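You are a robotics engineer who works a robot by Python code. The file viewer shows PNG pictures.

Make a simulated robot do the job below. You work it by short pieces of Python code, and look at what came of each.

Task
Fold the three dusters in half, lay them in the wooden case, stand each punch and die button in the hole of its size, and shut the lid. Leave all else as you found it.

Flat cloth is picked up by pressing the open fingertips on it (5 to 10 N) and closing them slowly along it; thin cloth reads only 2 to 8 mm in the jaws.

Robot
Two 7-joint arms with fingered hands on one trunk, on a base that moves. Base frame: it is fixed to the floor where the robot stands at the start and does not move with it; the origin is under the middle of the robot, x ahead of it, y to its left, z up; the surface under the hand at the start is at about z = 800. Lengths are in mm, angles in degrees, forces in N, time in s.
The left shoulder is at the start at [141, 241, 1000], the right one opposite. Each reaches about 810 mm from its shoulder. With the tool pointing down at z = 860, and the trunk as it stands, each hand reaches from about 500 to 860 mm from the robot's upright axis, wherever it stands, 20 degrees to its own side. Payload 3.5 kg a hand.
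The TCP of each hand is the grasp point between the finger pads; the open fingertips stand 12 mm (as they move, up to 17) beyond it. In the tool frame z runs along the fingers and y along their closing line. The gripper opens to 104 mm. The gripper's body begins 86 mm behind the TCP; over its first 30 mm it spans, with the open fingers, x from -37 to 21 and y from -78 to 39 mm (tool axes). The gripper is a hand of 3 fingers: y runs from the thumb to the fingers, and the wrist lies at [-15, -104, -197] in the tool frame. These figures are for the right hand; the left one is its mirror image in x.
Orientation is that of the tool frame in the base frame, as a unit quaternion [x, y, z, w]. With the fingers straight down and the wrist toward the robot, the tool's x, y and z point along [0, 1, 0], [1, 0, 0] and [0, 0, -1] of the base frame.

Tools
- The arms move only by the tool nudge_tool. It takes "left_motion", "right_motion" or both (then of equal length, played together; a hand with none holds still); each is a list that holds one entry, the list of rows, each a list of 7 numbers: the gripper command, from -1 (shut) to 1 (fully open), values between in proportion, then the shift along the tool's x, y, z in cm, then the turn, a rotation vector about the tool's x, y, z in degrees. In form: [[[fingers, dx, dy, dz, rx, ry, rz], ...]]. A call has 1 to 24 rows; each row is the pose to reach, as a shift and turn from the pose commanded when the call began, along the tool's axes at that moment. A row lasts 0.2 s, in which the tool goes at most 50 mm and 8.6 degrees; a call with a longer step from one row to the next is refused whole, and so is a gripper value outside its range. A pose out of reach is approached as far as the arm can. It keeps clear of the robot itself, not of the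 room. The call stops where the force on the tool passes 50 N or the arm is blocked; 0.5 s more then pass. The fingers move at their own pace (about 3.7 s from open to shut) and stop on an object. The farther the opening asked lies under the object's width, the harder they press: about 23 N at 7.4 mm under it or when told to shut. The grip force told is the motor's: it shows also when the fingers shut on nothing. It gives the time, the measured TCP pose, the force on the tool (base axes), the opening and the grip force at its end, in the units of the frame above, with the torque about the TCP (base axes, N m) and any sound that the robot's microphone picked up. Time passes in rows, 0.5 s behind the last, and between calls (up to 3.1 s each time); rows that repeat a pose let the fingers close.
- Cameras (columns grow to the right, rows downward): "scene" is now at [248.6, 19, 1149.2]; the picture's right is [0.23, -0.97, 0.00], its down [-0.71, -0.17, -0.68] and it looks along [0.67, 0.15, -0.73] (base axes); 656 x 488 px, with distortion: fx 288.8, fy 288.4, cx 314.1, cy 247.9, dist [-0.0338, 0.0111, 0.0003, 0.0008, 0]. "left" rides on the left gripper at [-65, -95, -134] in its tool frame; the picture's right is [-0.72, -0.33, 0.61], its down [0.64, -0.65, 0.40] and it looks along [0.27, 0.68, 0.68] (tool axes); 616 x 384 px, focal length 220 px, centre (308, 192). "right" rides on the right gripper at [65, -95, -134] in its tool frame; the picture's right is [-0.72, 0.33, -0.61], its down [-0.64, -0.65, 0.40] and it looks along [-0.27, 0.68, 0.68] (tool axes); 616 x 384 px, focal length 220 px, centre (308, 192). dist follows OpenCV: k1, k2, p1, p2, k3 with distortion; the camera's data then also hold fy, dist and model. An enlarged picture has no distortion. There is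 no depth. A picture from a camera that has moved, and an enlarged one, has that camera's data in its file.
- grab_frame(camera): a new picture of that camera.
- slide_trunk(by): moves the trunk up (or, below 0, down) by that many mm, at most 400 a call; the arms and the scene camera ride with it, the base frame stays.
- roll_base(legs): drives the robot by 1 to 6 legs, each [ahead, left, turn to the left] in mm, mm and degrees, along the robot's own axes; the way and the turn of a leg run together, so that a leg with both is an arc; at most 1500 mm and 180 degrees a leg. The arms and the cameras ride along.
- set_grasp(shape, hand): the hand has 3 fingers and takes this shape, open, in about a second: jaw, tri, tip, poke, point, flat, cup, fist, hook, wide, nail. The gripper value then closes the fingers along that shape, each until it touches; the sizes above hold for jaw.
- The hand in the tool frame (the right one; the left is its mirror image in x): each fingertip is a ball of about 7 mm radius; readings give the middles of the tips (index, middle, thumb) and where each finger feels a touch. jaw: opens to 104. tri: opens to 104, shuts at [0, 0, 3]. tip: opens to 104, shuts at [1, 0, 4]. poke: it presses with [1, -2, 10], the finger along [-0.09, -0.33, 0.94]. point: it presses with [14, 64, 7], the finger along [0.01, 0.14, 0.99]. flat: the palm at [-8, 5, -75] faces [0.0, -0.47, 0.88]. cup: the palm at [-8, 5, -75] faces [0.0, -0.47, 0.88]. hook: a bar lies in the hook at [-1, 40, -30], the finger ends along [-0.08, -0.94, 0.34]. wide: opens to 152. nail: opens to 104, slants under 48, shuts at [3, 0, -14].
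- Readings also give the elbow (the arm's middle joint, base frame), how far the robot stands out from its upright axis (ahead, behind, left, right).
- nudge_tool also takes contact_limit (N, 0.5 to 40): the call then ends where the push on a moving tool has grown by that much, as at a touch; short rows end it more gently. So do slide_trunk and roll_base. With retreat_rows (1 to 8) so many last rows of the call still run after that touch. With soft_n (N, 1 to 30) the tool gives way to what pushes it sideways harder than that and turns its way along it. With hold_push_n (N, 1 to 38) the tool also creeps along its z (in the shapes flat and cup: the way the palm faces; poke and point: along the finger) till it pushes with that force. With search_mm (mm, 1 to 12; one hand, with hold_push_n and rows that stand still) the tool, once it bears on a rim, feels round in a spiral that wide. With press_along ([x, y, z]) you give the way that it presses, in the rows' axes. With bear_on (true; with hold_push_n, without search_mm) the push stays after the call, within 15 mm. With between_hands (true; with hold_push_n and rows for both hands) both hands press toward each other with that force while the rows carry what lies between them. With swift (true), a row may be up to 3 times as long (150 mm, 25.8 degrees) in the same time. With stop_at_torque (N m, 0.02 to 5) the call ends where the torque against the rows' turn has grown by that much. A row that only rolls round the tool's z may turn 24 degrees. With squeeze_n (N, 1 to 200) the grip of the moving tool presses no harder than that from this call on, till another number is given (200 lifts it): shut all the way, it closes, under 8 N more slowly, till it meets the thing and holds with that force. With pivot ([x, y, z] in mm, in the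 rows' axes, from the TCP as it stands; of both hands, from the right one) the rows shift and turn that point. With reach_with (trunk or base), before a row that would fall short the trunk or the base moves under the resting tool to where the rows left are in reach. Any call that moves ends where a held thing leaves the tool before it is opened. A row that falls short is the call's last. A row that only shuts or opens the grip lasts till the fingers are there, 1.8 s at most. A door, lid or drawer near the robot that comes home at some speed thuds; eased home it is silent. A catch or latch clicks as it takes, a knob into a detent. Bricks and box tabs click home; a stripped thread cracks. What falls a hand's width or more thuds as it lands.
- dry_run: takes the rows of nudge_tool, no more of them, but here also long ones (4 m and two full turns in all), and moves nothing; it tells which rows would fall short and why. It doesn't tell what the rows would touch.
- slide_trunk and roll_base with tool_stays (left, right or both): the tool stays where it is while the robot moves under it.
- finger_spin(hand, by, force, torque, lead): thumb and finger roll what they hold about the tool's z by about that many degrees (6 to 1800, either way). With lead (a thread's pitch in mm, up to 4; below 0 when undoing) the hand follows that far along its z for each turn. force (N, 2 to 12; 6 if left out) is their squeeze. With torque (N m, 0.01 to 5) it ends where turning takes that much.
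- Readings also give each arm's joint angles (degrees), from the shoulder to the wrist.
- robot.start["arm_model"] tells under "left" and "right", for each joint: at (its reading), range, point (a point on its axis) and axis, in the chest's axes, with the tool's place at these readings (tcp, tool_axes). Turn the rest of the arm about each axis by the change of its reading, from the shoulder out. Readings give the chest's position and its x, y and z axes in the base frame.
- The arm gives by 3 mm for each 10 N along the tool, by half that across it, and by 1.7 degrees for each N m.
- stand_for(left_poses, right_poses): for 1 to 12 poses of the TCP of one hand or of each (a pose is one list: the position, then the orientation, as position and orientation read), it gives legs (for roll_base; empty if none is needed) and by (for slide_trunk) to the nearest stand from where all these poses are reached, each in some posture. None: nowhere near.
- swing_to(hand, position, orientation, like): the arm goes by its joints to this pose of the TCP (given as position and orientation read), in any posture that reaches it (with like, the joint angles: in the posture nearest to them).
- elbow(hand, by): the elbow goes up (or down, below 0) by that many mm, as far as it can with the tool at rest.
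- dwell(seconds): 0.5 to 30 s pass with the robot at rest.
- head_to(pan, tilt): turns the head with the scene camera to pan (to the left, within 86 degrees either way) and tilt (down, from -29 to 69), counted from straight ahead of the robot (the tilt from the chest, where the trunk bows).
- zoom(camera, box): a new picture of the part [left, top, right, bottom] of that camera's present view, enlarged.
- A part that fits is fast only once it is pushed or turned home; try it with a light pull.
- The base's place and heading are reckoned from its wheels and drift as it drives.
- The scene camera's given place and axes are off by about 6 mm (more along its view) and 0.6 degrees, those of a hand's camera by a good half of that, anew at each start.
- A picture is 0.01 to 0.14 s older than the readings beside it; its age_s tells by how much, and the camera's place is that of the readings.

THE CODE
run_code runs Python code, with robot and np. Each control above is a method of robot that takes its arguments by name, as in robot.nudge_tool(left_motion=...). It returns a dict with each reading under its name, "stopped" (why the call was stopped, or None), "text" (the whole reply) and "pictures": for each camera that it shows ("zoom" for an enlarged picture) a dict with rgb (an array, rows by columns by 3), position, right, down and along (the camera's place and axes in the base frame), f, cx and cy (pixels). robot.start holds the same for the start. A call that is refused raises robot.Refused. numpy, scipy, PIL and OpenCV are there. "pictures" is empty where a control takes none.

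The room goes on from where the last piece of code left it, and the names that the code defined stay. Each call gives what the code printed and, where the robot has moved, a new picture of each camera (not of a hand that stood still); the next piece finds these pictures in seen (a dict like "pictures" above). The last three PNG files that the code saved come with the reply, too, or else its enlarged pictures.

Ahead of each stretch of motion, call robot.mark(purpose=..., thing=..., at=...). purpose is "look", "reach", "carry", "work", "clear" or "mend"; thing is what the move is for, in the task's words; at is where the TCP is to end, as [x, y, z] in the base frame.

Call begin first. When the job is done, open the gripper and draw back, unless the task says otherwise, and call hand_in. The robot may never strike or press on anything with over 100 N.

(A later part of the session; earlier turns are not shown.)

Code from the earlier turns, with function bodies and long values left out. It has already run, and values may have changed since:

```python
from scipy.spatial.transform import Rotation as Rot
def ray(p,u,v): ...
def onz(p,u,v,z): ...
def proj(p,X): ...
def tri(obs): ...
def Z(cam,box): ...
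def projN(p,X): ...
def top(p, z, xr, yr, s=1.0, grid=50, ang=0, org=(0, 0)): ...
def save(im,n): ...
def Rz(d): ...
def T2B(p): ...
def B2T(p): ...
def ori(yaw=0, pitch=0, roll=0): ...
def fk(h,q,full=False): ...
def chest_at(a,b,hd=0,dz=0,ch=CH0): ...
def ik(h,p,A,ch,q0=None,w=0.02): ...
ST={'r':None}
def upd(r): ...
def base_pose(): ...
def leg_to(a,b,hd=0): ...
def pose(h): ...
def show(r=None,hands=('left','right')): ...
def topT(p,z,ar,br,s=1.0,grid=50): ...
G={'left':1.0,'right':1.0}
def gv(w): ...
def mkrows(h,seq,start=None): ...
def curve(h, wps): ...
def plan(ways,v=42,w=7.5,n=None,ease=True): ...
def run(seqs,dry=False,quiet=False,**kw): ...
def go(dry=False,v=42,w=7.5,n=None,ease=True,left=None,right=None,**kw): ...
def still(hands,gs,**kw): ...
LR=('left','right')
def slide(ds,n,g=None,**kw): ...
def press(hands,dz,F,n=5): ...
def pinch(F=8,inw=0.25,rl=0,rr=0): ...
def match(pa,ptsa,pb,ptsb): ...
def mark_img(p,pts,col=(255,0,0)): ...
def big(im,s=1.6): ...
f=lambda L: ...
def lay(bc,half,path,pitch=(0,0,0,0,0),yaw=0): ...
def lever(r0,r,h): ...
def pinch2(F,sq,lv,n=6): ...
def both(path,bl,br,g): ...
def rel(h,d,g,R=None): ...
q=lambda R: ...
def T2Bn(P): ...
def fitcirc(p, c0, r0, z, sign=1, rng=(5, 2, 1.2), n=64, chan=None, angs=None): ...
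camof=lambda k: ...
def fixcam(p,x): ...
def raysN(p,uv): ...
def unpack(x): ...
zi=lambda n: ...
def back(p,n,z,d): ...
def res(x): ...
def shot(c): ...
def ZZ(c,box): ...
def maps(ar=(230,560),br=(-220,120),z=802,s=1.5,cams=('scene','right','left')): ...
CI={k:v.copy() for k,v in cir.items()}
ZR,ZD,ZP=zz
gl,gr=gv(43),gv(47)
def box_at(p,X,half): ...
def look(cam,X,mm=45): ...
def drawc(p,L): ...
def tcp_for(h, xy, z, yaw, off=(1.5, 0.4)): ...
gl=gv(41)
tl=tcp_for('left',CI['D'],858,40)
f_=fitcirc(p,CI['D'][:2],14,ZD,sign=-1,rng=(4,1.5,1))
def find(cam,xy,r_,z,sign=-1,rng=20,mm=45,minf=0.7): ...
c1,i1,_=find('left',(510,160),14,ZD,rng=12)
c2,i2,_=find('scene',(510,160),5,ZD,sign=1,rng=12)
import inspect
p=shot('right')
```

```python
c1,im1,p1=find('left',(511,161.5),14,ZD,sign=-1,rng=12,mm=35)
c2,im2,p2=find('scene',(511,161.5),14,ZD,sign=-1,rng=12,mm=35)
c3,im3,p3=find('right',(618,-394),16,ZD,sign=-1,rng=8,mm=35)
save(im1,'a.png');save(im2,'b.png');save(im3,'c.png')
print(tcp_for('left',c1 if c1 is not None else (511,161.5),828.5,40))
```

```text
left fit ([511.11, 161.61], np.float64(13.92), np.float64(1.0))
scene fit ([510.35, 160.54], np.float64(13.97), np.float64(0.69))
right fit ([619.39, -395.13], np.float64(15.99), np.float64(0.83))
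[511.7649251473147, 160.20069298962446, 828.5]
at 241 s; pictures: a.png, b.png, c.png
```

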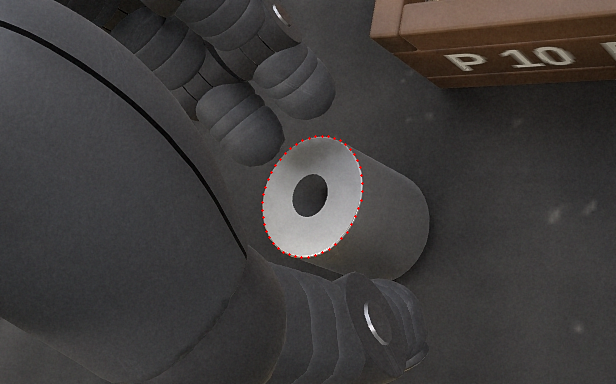

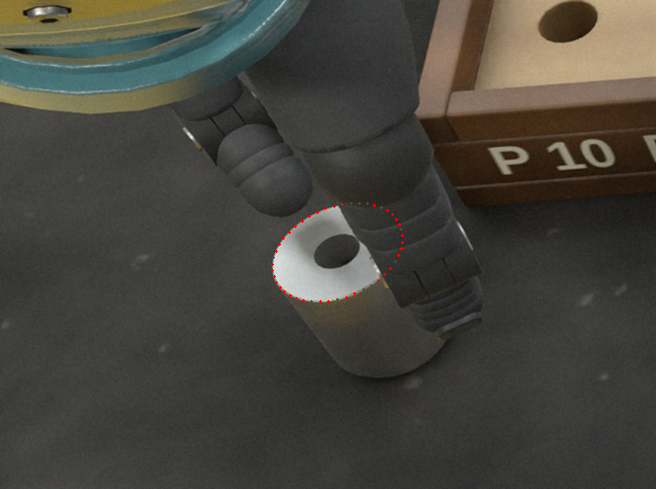

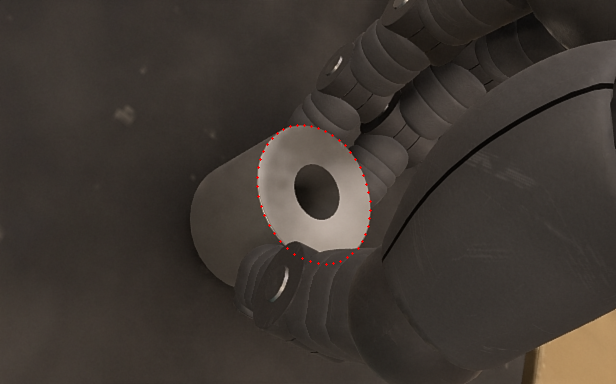

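```python
tD=tcp_for('left',c1,828.5,40)
robot.mark(purpose='reach',thing='die button D10',at=T2B(tD).tolist())
r=go(left=[([tD[0],tD[1],846],ori(40),gl),(tD,ori(40),gl)],v=14,contact_limit=6)
c1b,im1,p1=find('left',c1,14,ZD,sign=-1,rng=6,mm=35);save(im1,'a.png')
```

```text
t 242.8 stopped None base [-13.5 -60.   -0.3] chest [94.5, -26.4, 1083.2] {}
  left [511.7 160.  828.5] ypr [39.7 -0.2 -0.1] F [-0.3 -0.6  0.2] Tq [0.07, -0.03, 0.06] w 39.5 g 0.0 tips [[-6.4, 26.4, 3.6], [10.6, 27.3, 4.3], [0.5, -28.1, 2.8]] q [98.3, 44.5, -93.6, 120.8, 49.2, -101.9, 114.6]
left fit ([511.15, 161.41], np.float64(13.86), np.float64(0.86))
at 243 s; pictures: scene, left, a.png
```

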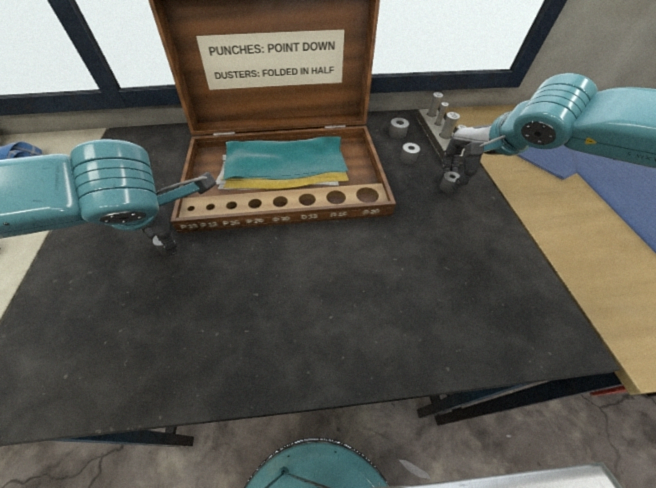

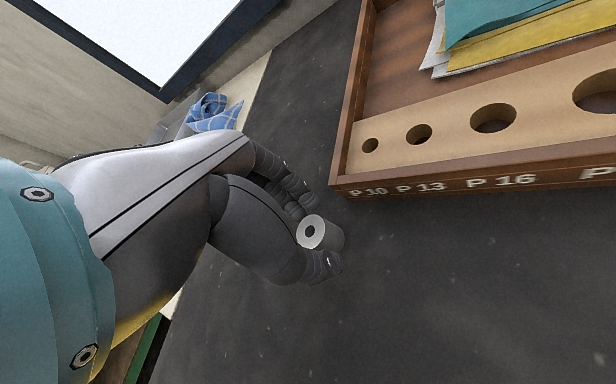

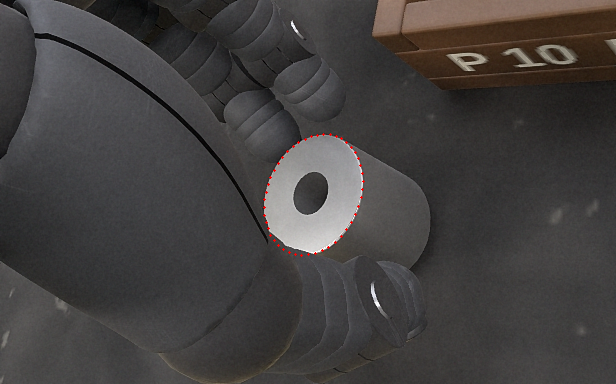

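```python
r=still(['left'],[-1,-1],squeeze_n=20)
c1b,im1,p1=find('left',c1,14,ZD,sign=-1,rng=6,mm=35);save(im1,'a.png')
print(G)
```

```text
t 244.6 stopped None base [-13.5 -60.   -0.3] chest [94.5, -26.4, 1083.2] {}
  left [511.6 160.1 828.4] ypr [39.7 -0.4  0. ] F [-0.  -0.5  0.1] Tq [0.05, -0.03, 0.04] w 19.0 g 14.0 tips [[-5.8, 14.7, 4.2], [11.2, 15.7, 4.4], [-0.4, -19.7, 1.9]] q [98.3, 44.5, -93.6, 120.8, 49.2, -101.9, 114.6]
left fit ([510.61, 161.51], np.float64(13.88), np.float64(0.69))
{'left': -1, 'right': -1}
at 245 s; pictures: scene, left, a.png
```

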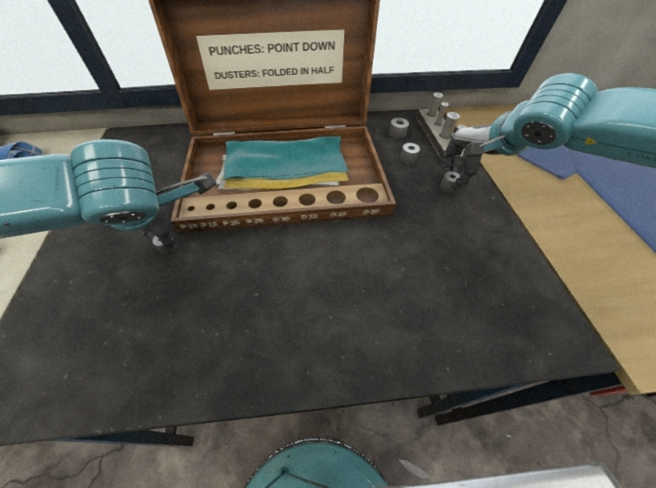

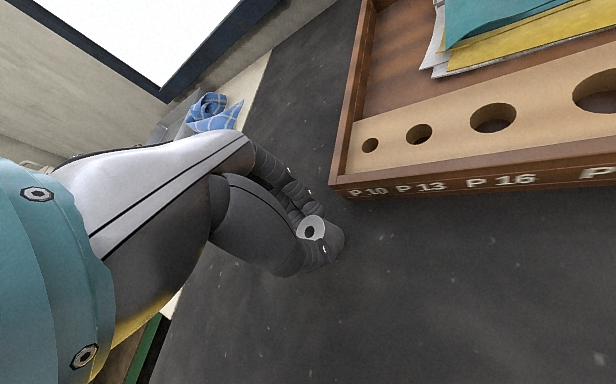

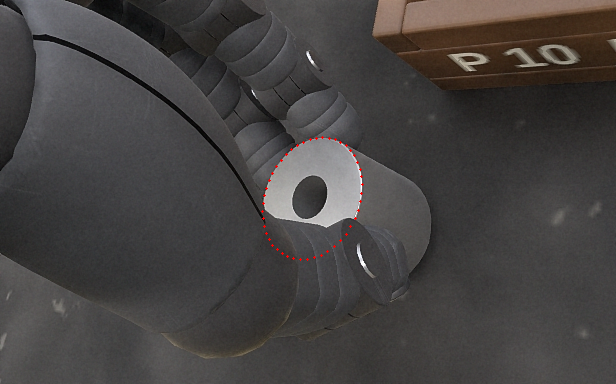

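```python
def inhand(h,c,z):
    p,A=pose(h);return A.T@(T2B([c[0],c[1],z])-p)
OFF={}
OFF['left']=inhand('left',(510.61,161.51),ZD);OFF['right']=inhand('right',(619.39,-395.13),ZD)
print(OFF)
def tcp_at(h,xy,ztop,R):
    return (np.array([xy[0],xy[1],ztop])-B2T(R@OFF[h])).tolist()
Rl=ori(-45)
hv=tcp_at('left',CI['D10'][:2],ZR+30+6,Rl);print(hv)
wl=[([511.6,158,868],ori(36),-1),([535,90,890],ori(5),-1),([hv[0]-3,hv[1]+12,886],ori(-40),-1),(hv,Rl,-1)]
go(left=wl,dry=True)
```

```text
{'left': array([ 1.7,  0.1, -2.1]), 'right': array([-0.7,  0.9, -2.2])}
[586.078199647977, -45.01231151376511, 857.0004702577918]
every row is in reach
left fingertips at the last pose, as now bent (base frame): [[571.0, 173.0, 854.0], [578.0, 189.0, 854.0], [541.0, 192.0, 855.0]]
at 245 s; pictures: scene
```

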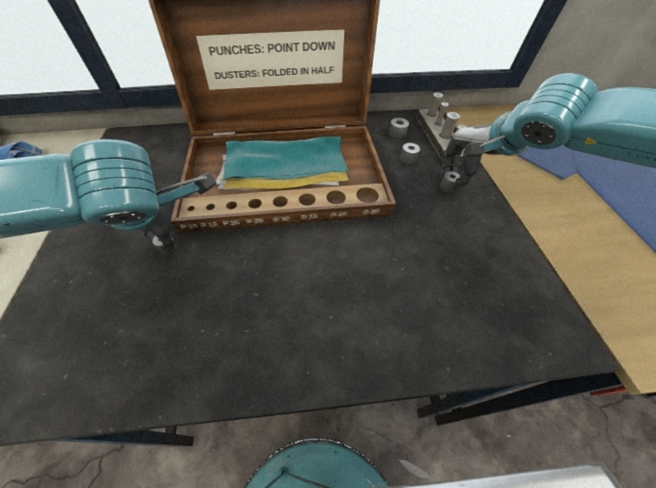

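```python
robot.mark(purpose='carry',thing='die button D10',at=T2B(hv).tolist())
r=go(left=wl,v=36)
def ctop(h):
    p,A=pose(h);return B2T(p+A@OFF[h])
ct=ctop('left');print(ct)
cc,im1,p1=find('left',ct[:2],14,ct[2],sign=-1,rng=5,mm=50,minf=0.55)
hh=CI['D10']
f=fitcirc(p1,hh[:2],hh[2],ZR,sign=1,rng=(4,1.5,1));print(f and (f['c'],f['r'],f['frac']))
save(drawc(p1,[(ct[:2],14,ct[2],(255,0,0)),(ct[:2],14,ct[2]-30,(0,255,0)),(hh[:2],hh[2],ZR,(0,128,255))]),'a.png')
p2=look('scene',[*hh[:2],ZR+10],45)
save(drawc(p2,[(ct[:2],14,ct[2],(255,0,0)),(ct[:2],14,ct[2]-30,(0,255,0)),(hh[:2],hh[2],ZR,(0,128,255))]),'b.png')
```

```text
t 248.2 stopped None base [-13.5 -59.9  -0.3] chest [94.4, -26.4, 1083.8] {}
  left [587.1 -44.9 858.3] ypr [-44.8   0.4   0.3] F [-0.1 -0.2 -0.7] Tq [0.05, 0.01, 0.04] w 17.4 g 19.9 tips [[-4.9, 14.7, 3.5], [11.3, 16.5, 4.2], [-0.4, -18.0, 2.8]] q [100.6, 25.4, -89.4, 91.0, 70.9, -54.9, 26.2]
[588.4 -43.7 860.5]
left fit ([588.78, -44.17], np.float64(13.31), np.float64(0.64))
(array([585.1, -44.1]), np.float64(14.462479988553733), np.float64(0.625))
at 248 s; pictures: scene, left, a.png, b.png
```

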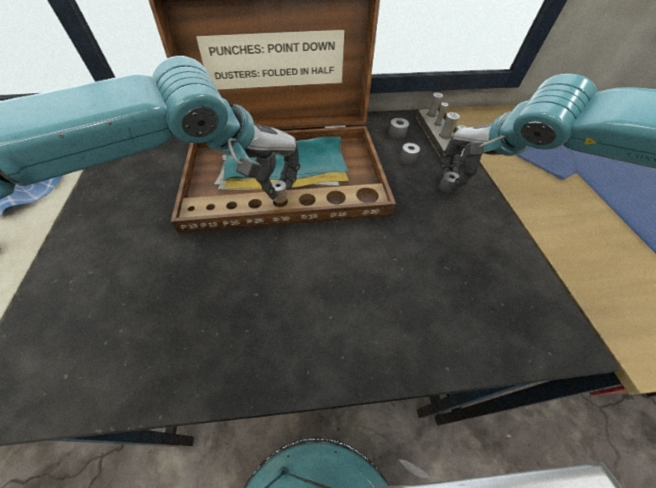

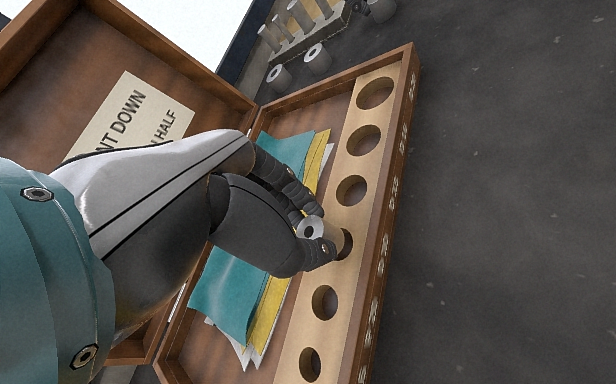

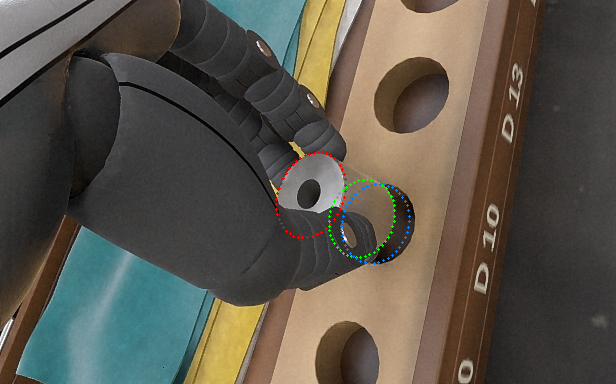

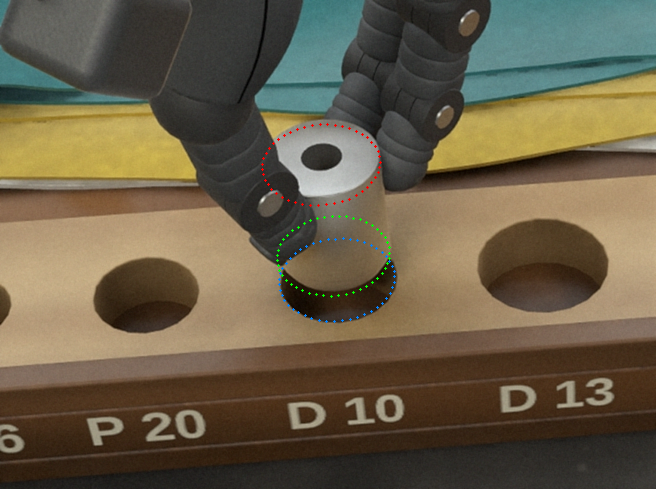

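```python
pL=look('left',[587,-44,845],26);pS=look('scene',[587,-44,843],26)
save(pL['rgb'],'a.png');save(pS['rgb'],'b.png');print(pL['rgb'].shape,pS['rgb'].shape,pL['f'],pS['f'])
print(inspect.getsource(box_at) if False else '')
print(B2T(pL['position']),B2T(pS['position']))
```

```text
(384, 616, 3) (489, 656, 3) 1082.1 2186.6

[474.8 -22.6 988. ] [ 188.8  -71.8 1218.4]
at 248 s; pictures: a.png, b.png
```

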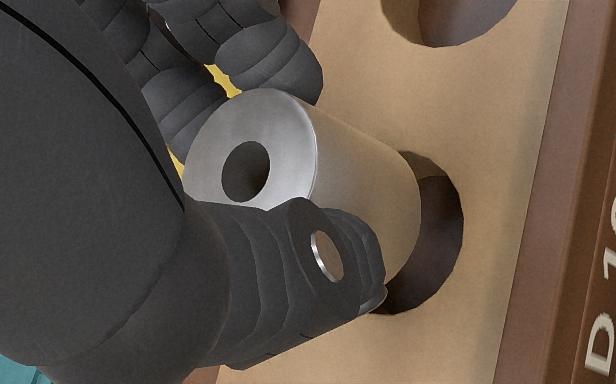

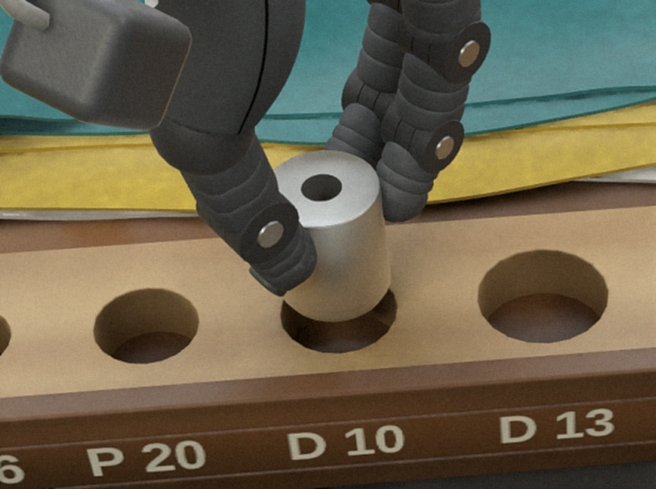

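```python
from scipy.ndimage import gaussian_filter,map_coordinates
from scipy.optimize import least_squares
import cv2
def axis_of(x):
    n=np.array([np.tan(np.radians(x[3])),np.tan(np.radians(x[4])),1.]);n/=np.linalg.norm(n)
    e1=np.cross([0,1,0],n);e1/=np.linalg.norm(e1);return n,e1,np.cross(n,e1)
def cylpts(x,cam,feats,N=48):
    # feats: ('c',r,depth,vis) circle; vis: 'all'/'front' ; ('s',r,d0,d1) silhouettes. returns pts & tangents (table frame)
    n,e1,e2=axis_of(x);c=np.array(x[:3]);P=[];Tn=[]
    for f in feats:
        if f[0]=='c':
            cc=c-n*f[2];v=cam-cc;ph=np.arctan2(v@e2,v@e1)
            th=ph+(np.linspace(0,2*np.pi,N,endpoint=False) if f[3]=='all' else np.linspace(-1.3,1.3,N//2))
            P.append(cc+f[1]*(np.outer(np.cos(th),e1)+np.outer(np.sin(th),e2)));Tn.append(np.outer(-np.sin(th),e1)+np.outer(np.cos(th),e2))
        else:
            v=cam-c;d=np.hypot(v@e1,v@e2);ph=np.arctan2(v@e2,v@e1);al=np.arccos(f[1]/d)
            for s_ in(-1,1):
                ds=np.linspace(f[2],f[3],N//4);q_=c+f[1]*(np.cos(ph+s_*al)*e1+np.sin(ph+s_*al)*e2)
                P.append(q_-np.outer(ds,n));Tn.append(np.tile(n,(len(ds),1)))
    return np.vstack(P),np.vstack(Tn)
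def cyluv(p,x,feats):
    P,Tn=cylpts(x,B2T(p['position']).astype(float),feats)
    u,v=projN(p,T2Bn(P));u2,v2=projN(p,T2Bn(P+0.05*Tn));t=np.c_[u2-u,v2-v];t/=np.linalg.norm(t,axis=1)[:,None]
    return np.c_[u,v],np.c_[-t[:,1],t[:,0]]
def fitcyl(pics,x0,feats,ws=(3,2,1.2,0.8,0.6),prior=(0.05,0.05,0.3,0.02,0.02),verbose=True):
    x=np.array(x0,float);x0=x.copy();ims=[gaussian_filter(p['rgb'].astype(float),(0.8,0.8,0)) for p in pics]
    for w in ws:
        data=[]
        for p,im in zip(pics,ims):
            sc=p['f']/np.linalg.norm(T2B(x[:3])-p['position']);uv,nn=cyluv(p,x,feats);tt=np.arange(-w*sc-1.5,w*sc+1.51,0.25)
            U=uv[:,0,None]+nn[:,0,None]*tt;V=uv[:,1,None]+nn[:,1,None]*tt
            S=np.stack([map_coordinates(im[...,k],[V,U],order=1,mode='nearest') for k in range(3)],-1)
            D=np.linalg.norm(S[:,12:]-S[:,:-12],axis=2);k=D.argmax(1);amp=D.max(1)
            bright=np.maximum(S[np.arange(len(k)),k].mean(1),S[np.arange(len(k)),k+12].mean(1))
            ok=(amp>10)&(k>0)&(k<D.shape[1]-1)&(bright>70)&(uv[:,0]>3)&(uv[:,1]>3)&(uv[:,0]<im.shape[1]-3)&(uv[:,1]<im.shape[0]-3)
            data.append((uv+nn*tt[k+6][:,None],nn,ok,sc))
        def res(y):
            o=[]
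            for p,(E,nn,ok,sc) in zip(pics,data):
                uv,_=cyluv(p,y,feats);o.append((((uv-E)*nn).sum(1)/sc)[ok])
            return np.r_[np.concatenate(o),(y-x0)*np.array(prior)]
        x=least_squares(res,x,loss='cauchy',f_scale=max(0.15,w/5),diff_step=None,x_scale=1).x
    rr=res(x)[:-5]
    if verbose: print('cyl',np.round(x,2).tolist(),'inl',int((abs(rr)<0.3).sum()),'of',len(rr),'rms',round(rr[abs(rr)<0.5].std(),2))
    return x
def drawcyl(p,x,feats,col=(255,0,0),im=None):
    im=(p['rgb'].copy() if im is None else im);uv,_=cyluv(p,x,feats)
    for u,v in uv: cv2.circle(im,(int(round(u)),int(round(v))),1,col,-1)
    return im
def dief(r_,ri): return [('c',r_,0,'all'),('c',ri,0,'all'),('c',r_,30,'front'),('s',r_,3,28)]
fe=dief(14,5.1)
xl=fitcyl([pL],[*ct,0,0],fe);xs=fitcyl([pS],[*ct,0,0],fe);xb=fitcyl([pL,pS],[*ct,0,0],fe)
for x in(xl,xs,xb): print('bottom',np.round(x[:3]-30*axis_of(x)[0],2))
save(drawcyl(pL,xl,fe),'a.png');save(drawcyl(pS,xs,fe),'b.png')
for nm in('P20','D10','D13'):
  for pp in(p1,pS):
    f=fitcirc(pp,CI[nm][:2],CI[nm][2],ZR,sign=1,rng=(3,1.5,1));print(nm,CI[nm],f and (np.round(f['c'],2).tolist(),round(f['r'],2),f['frac']))
```

```text
cyl [590.69, -44.02, 858.23, 1.96, 0.66] inl 101 of 109 rms 0.14
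cyl [591.18, -43.75, 860.25, 2.54, 0.01] inl 103 of 116 rms 0.16
cyl [588.09, -43.87, 863.07, 2.78, -0.73] inl 126 of 161 rms 0.21
bottom [589.7 -44.4 828.2]
bottom [589.9 -43.8 830.3]
bottom [586.6 -43.5 833.1]
P20 [587.    4.2  13. ] ([584.61, 3.88], np.float64(13.07), np.float64(0.625))
P20 [587.    4.2  13. ] ([586.46, 3.85], np.float64(13.09), np.float64(1.0))
D10 [587.4 -43.9  14.5] ([585.07, -44.1], np.float64(14.46), np.float64(0.625))
D10 [587.4 -43.9  14.5] ([587.07, -44.33], np.float64(14.63), np.float64(0.6875))
D13 [588.  -95.5  16.5] ([585.81, -95.58], np.float64(16.52), np.float64(1.0))
D13 [588.  -95.5  16.5] ([587.64, -95.95], np.float64(16.55), np.float64(1.0))
at 248 s; pictures: a.png, b.png
```

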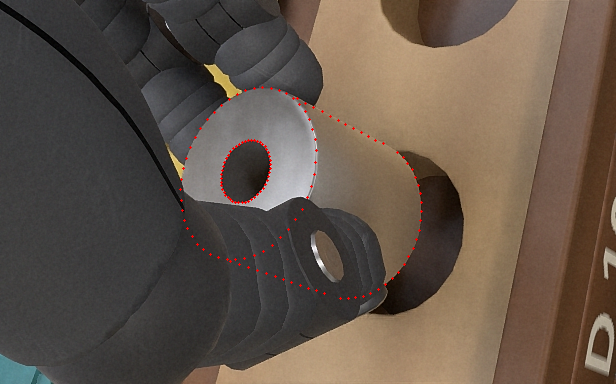

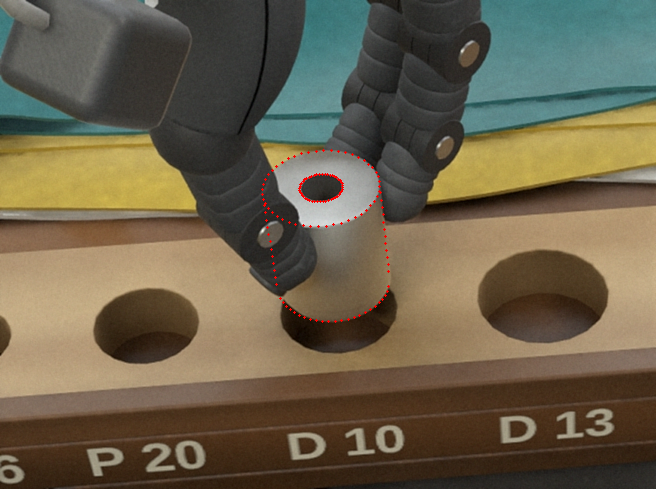

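```python
def refresh():
    r=robot.grab_frame(camera='scene');return r
def aligned(h,top,n,L,xy,zb):
    # pose that puts the held part upright with its foot at (xy,zb); top,n in table frame for the present pose
    p,A=pose(h);foot=T2B(np.array(top)-L*np.array(n));nb=T2B(n)
    ax=np.cross(nb,[0,0,1]);Rc=Rot.from_rotvec(ax/ (np.linalg.norm(ax)+1e-9)*np.arcsin(np.linalg.norm(ax))).as_matrix()
    return (B2T(T2B([xy[0],xy[1],zb])+Rc@(p-foot)).tolist(),Rc@A)
print(B2T([1.234,0,0]))
r=robot.grab_frame(camera='left');print({k:r[k] for k in r if k not in('pictures','text')})
```

```text
[ 1.1 -0.5  0. ]
{'stopped': None, 'taken': ''}
at 248 s; pictures: none, as the robot has not moved
```

```python
raw=robot.grab_frame(camera='left')['pictures']['left']
print(list(ST['r']['pictures'].keys()))
pp,A=pose('left');print(A.T@(np.array(raw['position'])-pp), [np.round(A.T@np.array(raw[k]),4).tolist() for k in('right','down','along')])
if 'left' in ST['r']['pictures']:
    r0=ST['r']['pictures']['left'];print(r0['position'],raw['position'],r0['along'],raw['along'])
S0=robot.start
for h in('left','right'):
    pp=np.array(S0[h+'_position']);A=Rot.from_quat(S0[h+'_orientation']).as_matrix();r0=S0['pictures'][h]
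    print(h,np.round(A.T@(np.array(r0['position'])-pp),2).tolist(),[np.round(A.T@np.array(r0[k]),4).tolist() for k in('right','down','along')])
```

```text
[]
[ -64.9  -95.1 -133. ] [[-0.7198, -0.3277, 0.612], [0.6404, -0.6537, 0.4032], [0.2679, 0.6821, 0.6804]]
left [-64.9, -95.4, -132.9] [[-0.7184, -0.328, 0.6136], [0.6419, -0.6524, 0.4028], [0.2682, 0.6832, 0.6792]]
right [65.37, -96.02, -133.4] [[-0.7199, 0.3249, -0.6134], [-0.6393, -0.6544, 0.4038], [-0.2703, 0.6827, 0.6789]]
at 248 s; pictures: none, as the robot has not moved
```

```python
n_=axis_of([0,0,0,2.2,0.3])[0];top=(588.7,-43.65,860.5);hole=(585.05,-44.2)
w1=aligned('left',top,n_,30,hole,ZR+3);w2=aligned('left',top,n_,30,hole,ZR-16.5)
print(w1[0],w2[0])
robot.mark(purpose='carry',thing='die button D10',at=T2B(w2[0]).tolist())
r=go(left=[(*w1,-1),(*w2,-1)],v=4,contact_limit=5)
pL=look('left',[587,-44,830],30);pS=look('scene',[587,-44,830],30)
save(pL['rgb'],'a.png');save(pS['rgb'],'b.png')
```

```text
[583.5743993942575, -45.41936762900716, 853.8835291801047] [583.5743993942575, -45.41936762900716, 834.3835291801047]
t 250.1 stopped None base [-13.6 -59.9  -0.3] chest [94.1, -26.6, 1083.8] {}
  left [583.7 -45.3 836.4] ypr [-44.8   1.8   1.9] F [-1.3  0.3  3.6] Tq [0.19, 0.07, 0.06] w 17.3 g 19.4 tips [[-4.9, 14.7, 3.5], [11.3, 16.5, 4.2], [1.6, -17.0, 3.1]] q [99.0, 26.1, -92.0, 93.4, 65.0, -51.8, 30.1]
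at 250 s; pictures: scene, left, a.png, b.png
```

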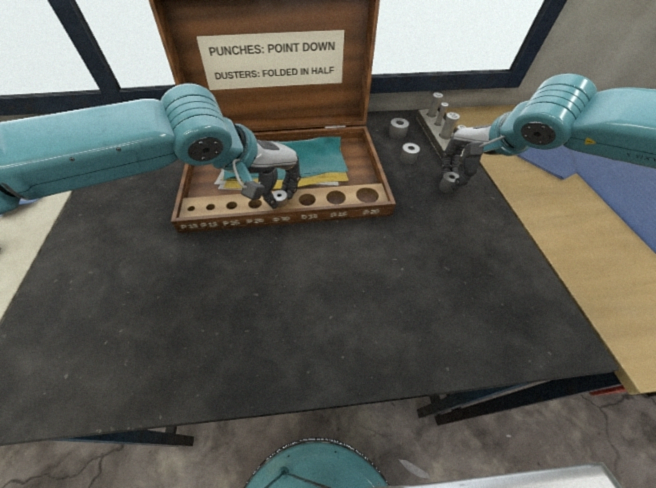

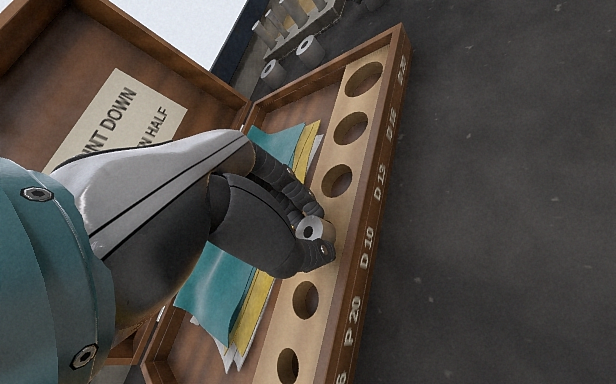

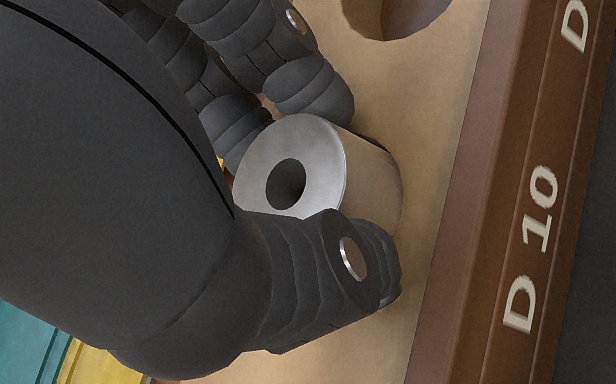

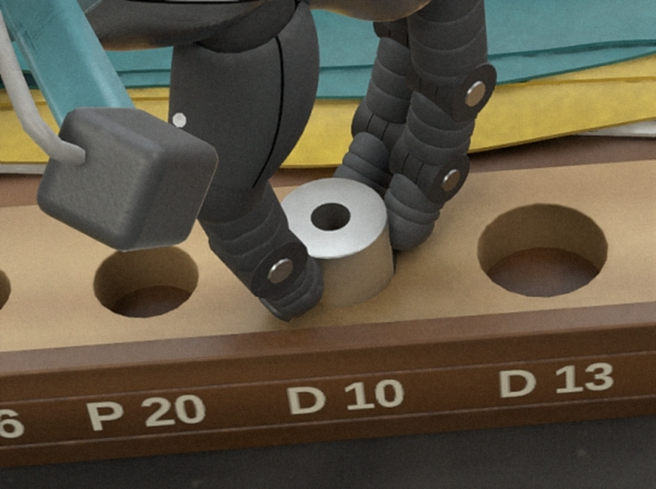

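```python
def gopre(pre,dry=False,v=42,w=7.5,left=None,right=None,**kw):
    ways={h:x for h,x in(('left',left),('right',right)) if x}
    G0=dict(G)
    for h in pre: G[h]=pre[h][-1]
    sq=plan(ways,v,w);k=len(next(iter(pre.values())))
    G.update(G0)
    for h in sq:
        p,A=pose(h);sq[h]=[(p,A,g) for g in pre.get(h,[G[h]]*k)]+sq[h]
    print('rows',len(sq[h]))
    return run(sq,dry,**kw)
Rr=ori(45);g28=gv(28)
hvC=tcp_at('right',CI['D13'][:2],ZR+30+6,Rr);print(hvC)
Al=pose('left')[1]
wl=[([584,-45,868],Al,g28),([565,20,905],ori(-35),g28),([490,170,940],ori(-12),g28),([470,205,945],ori(-8),g28)]
wr=[([618.5,-393,862],ori(2),-1),([610,-330,888],ori(14),-1),([hvC[0]+1,hvC[1]-14,886],ori(41),-1),(hvC,Rr,-1)]
gopre({'left':[g28]},left=wl,right=wr,v=36,dry=True)
```

```text
[586.8955763940841, -95.57621496236332, 856.9010637607323]
rows 14
every row is in reach
left fingertips at the last pose, as now bent (base frame): [[371.0, 369.0, 940.0], [368.0, 386.0, 939.0], [337.0, 367.0, 941.0]]
right fingertips at the last pose, as now bent (base frame): [[578.0, 158.0, 852.0], [595.0, 147.0, 852.0], [570.0, 119.0, 853.0]]
at 250 s; pictures: scene
```

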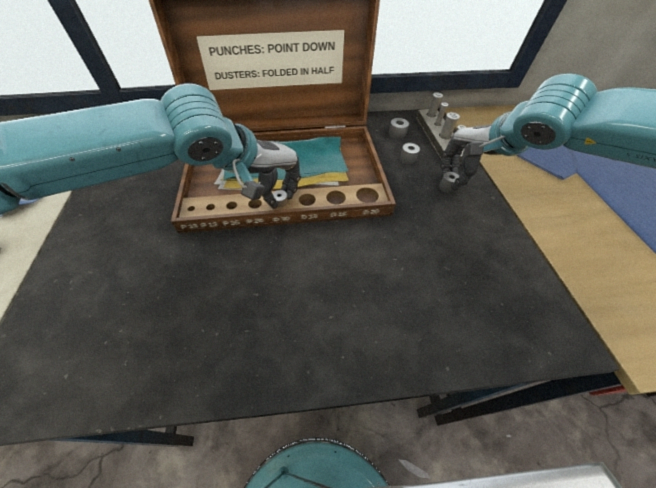

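```python
robot.mark(purpose='carry',thing='die button D13',at=T2B(hvC).tolist())
r=gopre({'left':[g28]},left=wl,right=wr,v=36)
def measure_die(h,nm,r_,ri):
    ct=ctop(h);hh=CI[nm];fe=dief(r_,ri)
    pH=look(h,[hh[0],hh[1],845],r_+14);pS=look('scene',[hh[0],hh[1],843],r_+14);out={}
    for k,p in((h,pH),('scene',pS)):
        x=fitcyl([p],[*ct,0,0],fe,prior=(0.05,0.05,5,0.02,0.02));foot=x[:3]-30*axis_of(x)[0]
        f=fitcirc(p,hh[:2],hh[2],ZR,sign=1,rng=(4,1.5,1))
        print(k,'pred',ct,'foot',np.round(foot,2).tolist(),'hole',f and (np.round(f['c'],2).tolist(),round(f['r'],2),f['frac']))
        im=drawc(p,[(f['c'],f['r'],ZR,(0,128,255))] if f else []);im=np.array(im)
        save(drawcyl(p,x,fe,im=im),'a.png' if k==h else 'b.png');out[k]=(x,f and f['c'])
    return out
M=measure_die('right','D13',16,6.6)
save(look('scene',[587,-44,830],40)['rgb'],'c.png')
```

```text
rows 14
t 254.4 stopped None base [-13.5 -60.   -0.3] chest [94.5, -26.4, 1084.0] {}
  left [470.4 204.4 944. ] ypr [-7.9 -0.1  0.1] F [-0.4 -0.6 -0.1] Tq [0.09, -0.07, 0.07] w 29.0 g 0.1 tips [[-6.3, 21.0, 4.0], [11.3, 21.4, 3.7], [1.2, -22.2, 3.2]] q [113.0, 73.6, -85.4, 133.3, 71.0, -75.4, 54.8]
  right [586.9 -95.4 855.9] ypr [44.9  0.  -0.1] F [ 0.3 -0.8 -1.8] Tq [0.1, 0.03, 0.06] w 21.6 g 20.2 tips [[4.9, 18.8, 3.8], [-12.7, 15.0, 4.2], [-0.2, -20.5, 2.4]] q [108.7, 26.8, -101.0, 91.6, -101.8, 46.4, -154.0]
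cyl [588.78, -94.71, 856.92, 0.81, -0.14] inl 112 of 118 rms 0.13
right pred [588.  -95.3 858.1] foot [588.35, -94.63, 826.92] hole ([589.32, -94.1], np.float64(16.07), np.float64(0.53125))
cyl [585.35, -96.56, 858.14, 1.18, -0.01] inl 106 of 124 rms 0.17
scene pred [588.  -95.3 858.1] foot [584.73, -96.55, 828.15] hole ([587.52, -95.84], np.float64(16.59), np.float64(0.625))
at 254 s; pictures: scene, right, left, a.png, b.png, c.png
```

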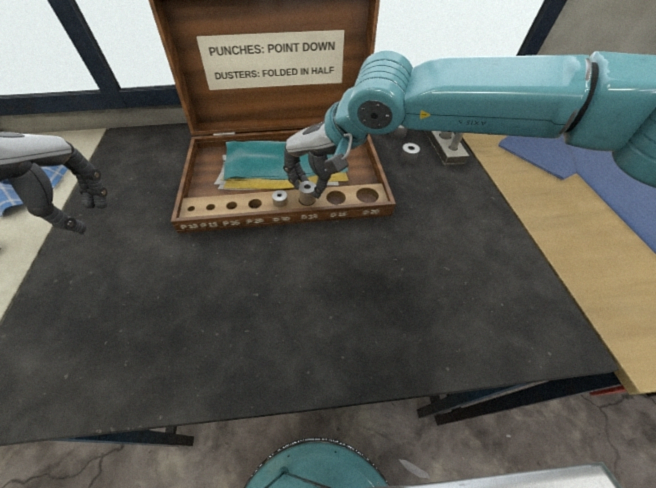

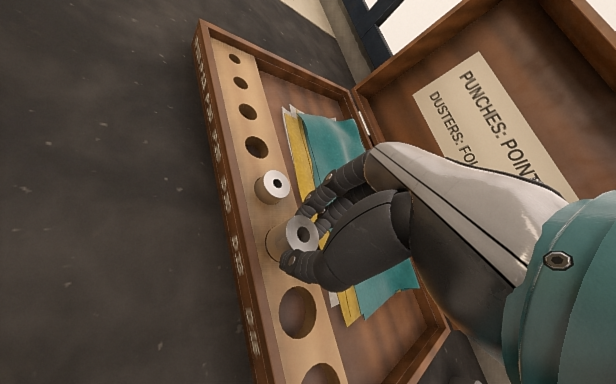

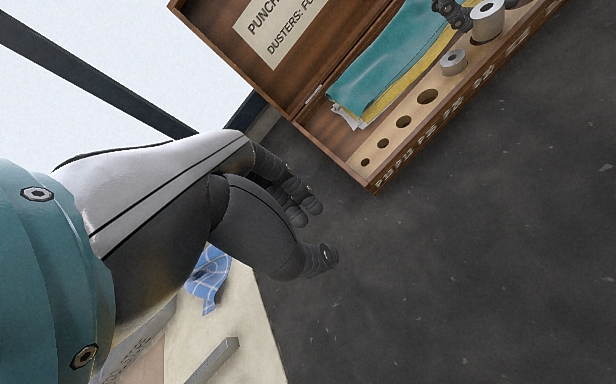

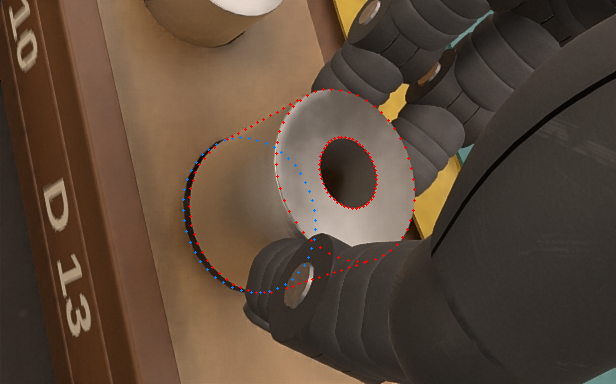

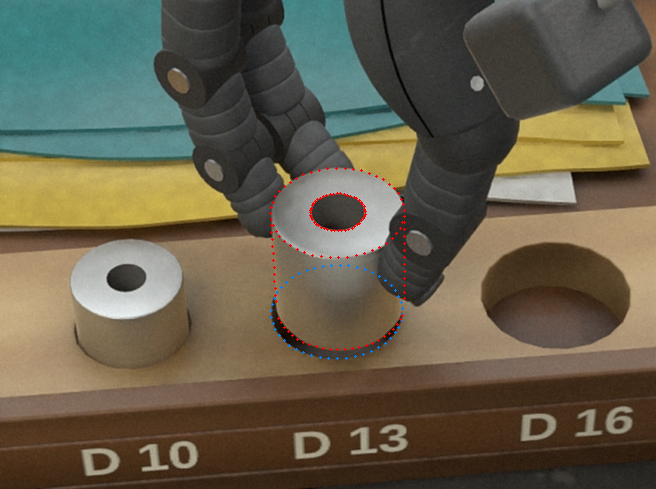

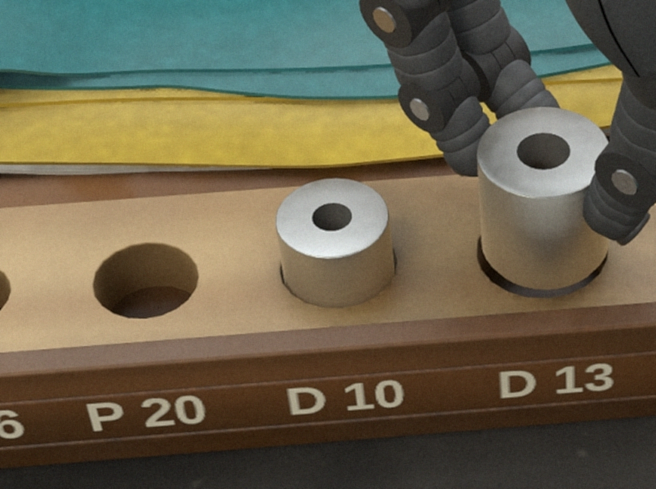

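```python
def regcam(cam,names,verbose=True):
    ds=[]
    for nm in names:
        hh=CI[nm]
        try: p=look(cam,[hh[0],hh[1],ZR],hh[2]+12)
        except Exception as e: continue
        f=fitcirc(p,hh[:2],hh[2],ZR,sign=1,rng=(4,1.5,1))
        if f and f['frac']>0.6 and abs(f['r']-hh[2])<0.4: ds.append(f['c']-np.array(hh[:2]))
        if verbose: print('  ',cam,nm,f and (np.round(f['c']-np.array(hh[:2]),2).tolist(),round(f['r'],2),f['frac']))
    return np.mean(ds,0) if ds else None
def shifted(p,d):
    q_=dict(p);q_['position']=np.array(p['position'],float)-T2B([d[0],d[1],0]);return q_
def joint(cams,names,x0,fe,centre,mm,L=30,prior=(0.05,0.05,0.3,0.02,0.02)):
    ps=[]
    for cam in cams:
        d=regcam(cam,names)
        if d is None: print('no reg',cam);continue
        ps.append(shifted(look(cam,centre,mm),d))
    x=fitcyl(ps,x0,fe,prior=prior);print('foot',np.round(x[:3]-L*axis_of(x)[0],2).tolist())
    for p,nm in zip(ps,('a.png','b.png','c.png')): save(drawcyl(p,x,fe),nm)
    return x
x=joint(['right','scene','left'],['P20','D16'],[*ctop('right'),0,0],dief(16,6.6),[588,-95,843],30);print(CI['D13'])
```

```text
right P20 ([1.76, 1.47], np.float64(13.12), np.float64(1.0))
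   right D16 ([1.95, 1.37], np.float64(19.03), np.float64(1.0))
   scene P20 ([-0.56, -0.41], np.float64(13.08), np.float64(1.0))
   scene D16 ([-0.3, -0.23], np.float64(19.02), np.float64(1.0))
   left P20 ([-1.46, 0.19], np.float64(13.06), np.float64(1.0))
   left D16 None
cyl [585.8, -96.43, 858.12, 0.8, -0.26] inl 272 of 327 rms 0.19
foot [585.38, -96.3, 828.12]
[588.  -95.5  16.5]
at 254 s; pictures: a.png, b.png, c.png
```

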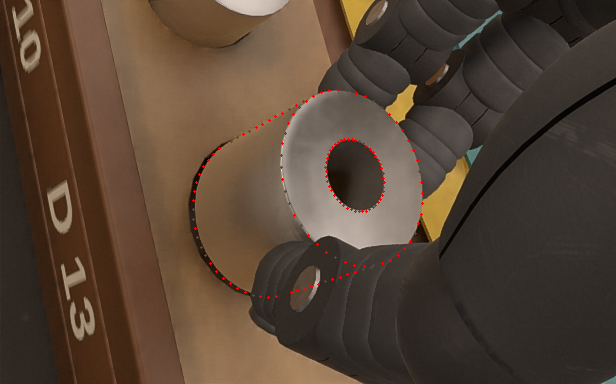

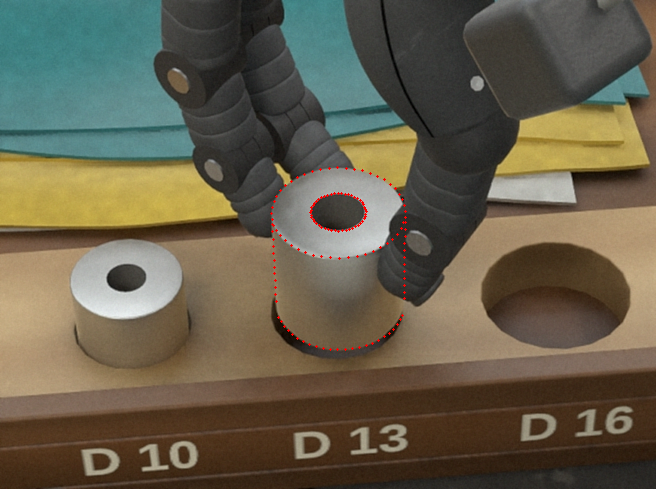

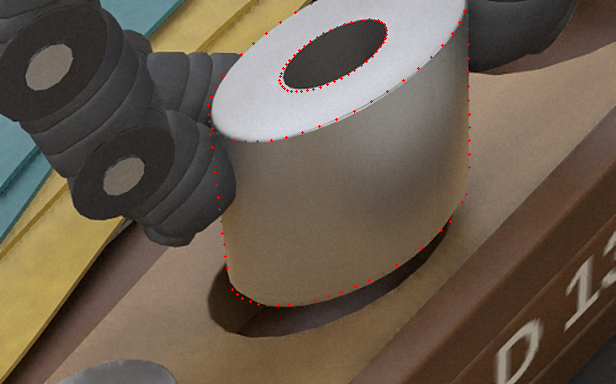

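```python
def insert(h,x,L,nm,depth,thing,F=5,zpre=2.5,v=4):
    n_=axis_of(x)[0];w1=aligned(h,x[:3],n_,L,CI[nm][:2],ZR+zpre);w2=aligned(h,x[:3],n_,L,CI[nm][:2],ZR-depth)
    print(np.round(w1[0],1),np.round(w2[0],1))
    robot.mark(purpose='carry',thing=thing,at=T2B(w2[0]).tolist())
    return go(**{h:[(*w1,G[h]),(*w2,G[h])]},v=v,contact_limit=F)
r=insert('right',x,30,'D13',14.5,'die button D13')
save(look('right',[588,-95,830],30)['rgb'],'a.png');save(look('scene',[588,-95,830],30)['rgb'],'b.png')
c,im,_=find('scene',(720.4,-338.4),18.5,ZD,rng=10,mm=35);save(im,'c.png')
```

```text
[589.2 -94.4 853.4] [589.2 -94.4 836.4]
t 256.2 stopped None base [-13.5 -60.   -0.3] chest [94.4, -26.4, 1084.0] {}
  right [589.3 -94.8 836.6] ypr [44.9  0.  -0.8] F [-0.1 -1.2 -2. ] Tq [0.17, -0.04, 0.07] w 21.6 g 20.1 tips [[4.9, 18.8, 3.8], [-12.7, 15.0, 4.2], [-0.2, -20.5, 2.4]] q [106.8, 26.0, -102.1, 90.6, -104.7, 45.0, -153.0]
scene fit ([719.95, -338.95], np.float64(18.4), np.float64(1.0))
at 256 s; pictures: scene, right, a.png, b.png, c.png
```

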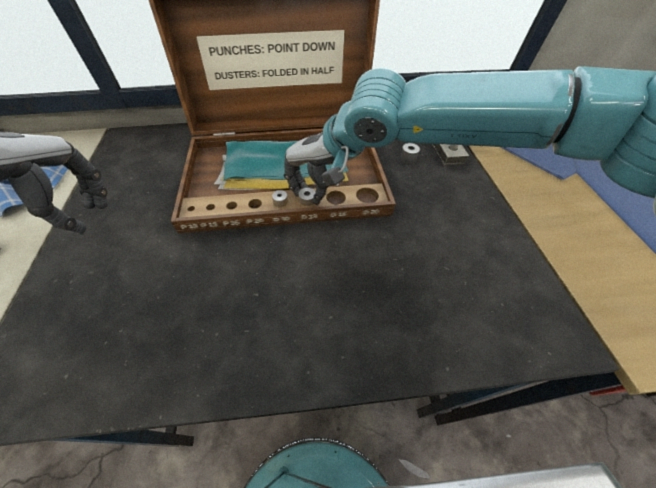

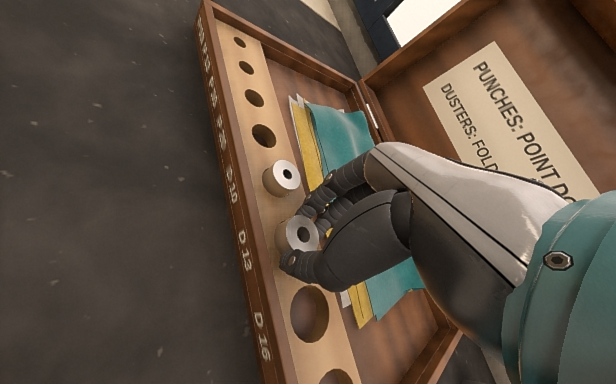

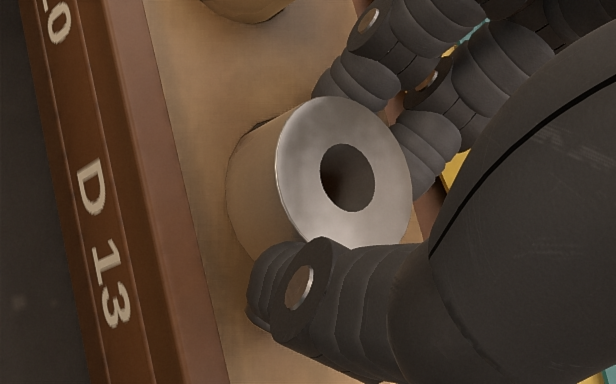

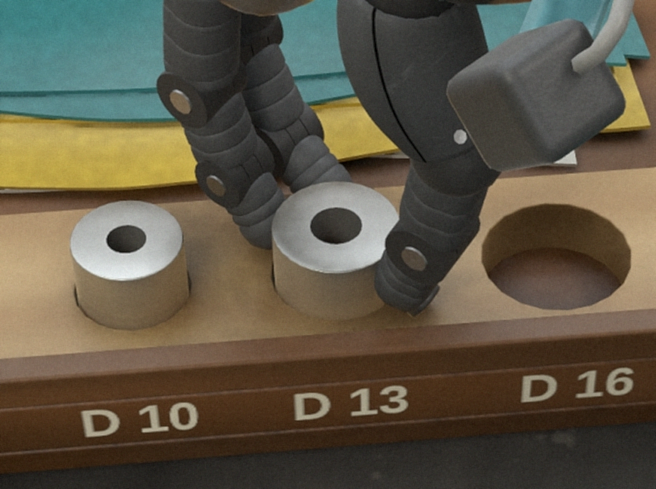

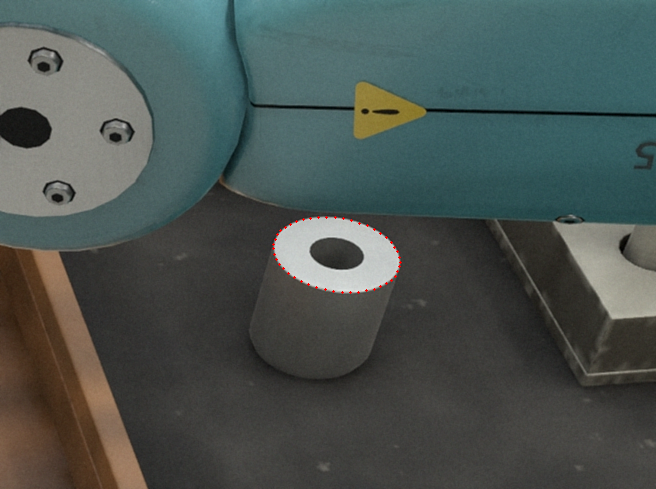

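```python
g32=gv(32);gB=gv(50);Ar=pose('right')[1]
tB=tcp_for('right',(720.4,-338.6),828.5,10)
wr=[([589.3,-95,866],Ar,g32),([625,-180,895],ori(32),gv(40)),([tB[0]-8,tB[1]+14,880],ori(12),gB),([tB[0],tB[1],850],ori(10),gB)]
r=gopre({'right':[g32]},right=wr,dry=True)
if 'every row is in reach' in r['text']:
    robot.mark(purpose='reach',thing='die button D16',at=T2B(tB).tolist())
    r=gopre({'right':[g32]},right=wr,v=38)
    cB,im,_=find('right',(720.4,-338.6),18.5,ZD,rng=10,mm=35);save(im,'a.png')
    save(look('scene',[588,-70,830],50)['rgb'],'b.png')
```

```text
rows 12
every row is in reach
right fingertips at the last pose, as now bent (base frame): [[807.0, -19.0, 846.0], [813.0, -36.0, 846.0], [776.0, -45.0, 847.0]]
rows 12
t 259.7 stopped None base [-13.5 -59.9  -0.3] chest [94.0, -26.5, 1084.5] {}
  right [ 720.3 -336.8  849.3] ypr [10.3 -0.1  0.1] F [-0.2 -0.8 -0.7] Tq [0.11, -0.07, 0.06] w 48.8 g 0.0 tips [[5.8, 32.0, 3.7], [-10.7, 32.4, 4.5], [-0.4, -32.2, 2.9]] q [105.3, 35.5, -99.7, 59.8, -95.4, 47.0, -161.9]
right fit ([721.33, -338.58], np.float64(18.4), np.float64(0.97))
at 260 s; pictures: scene, right, a.png, b.png
```

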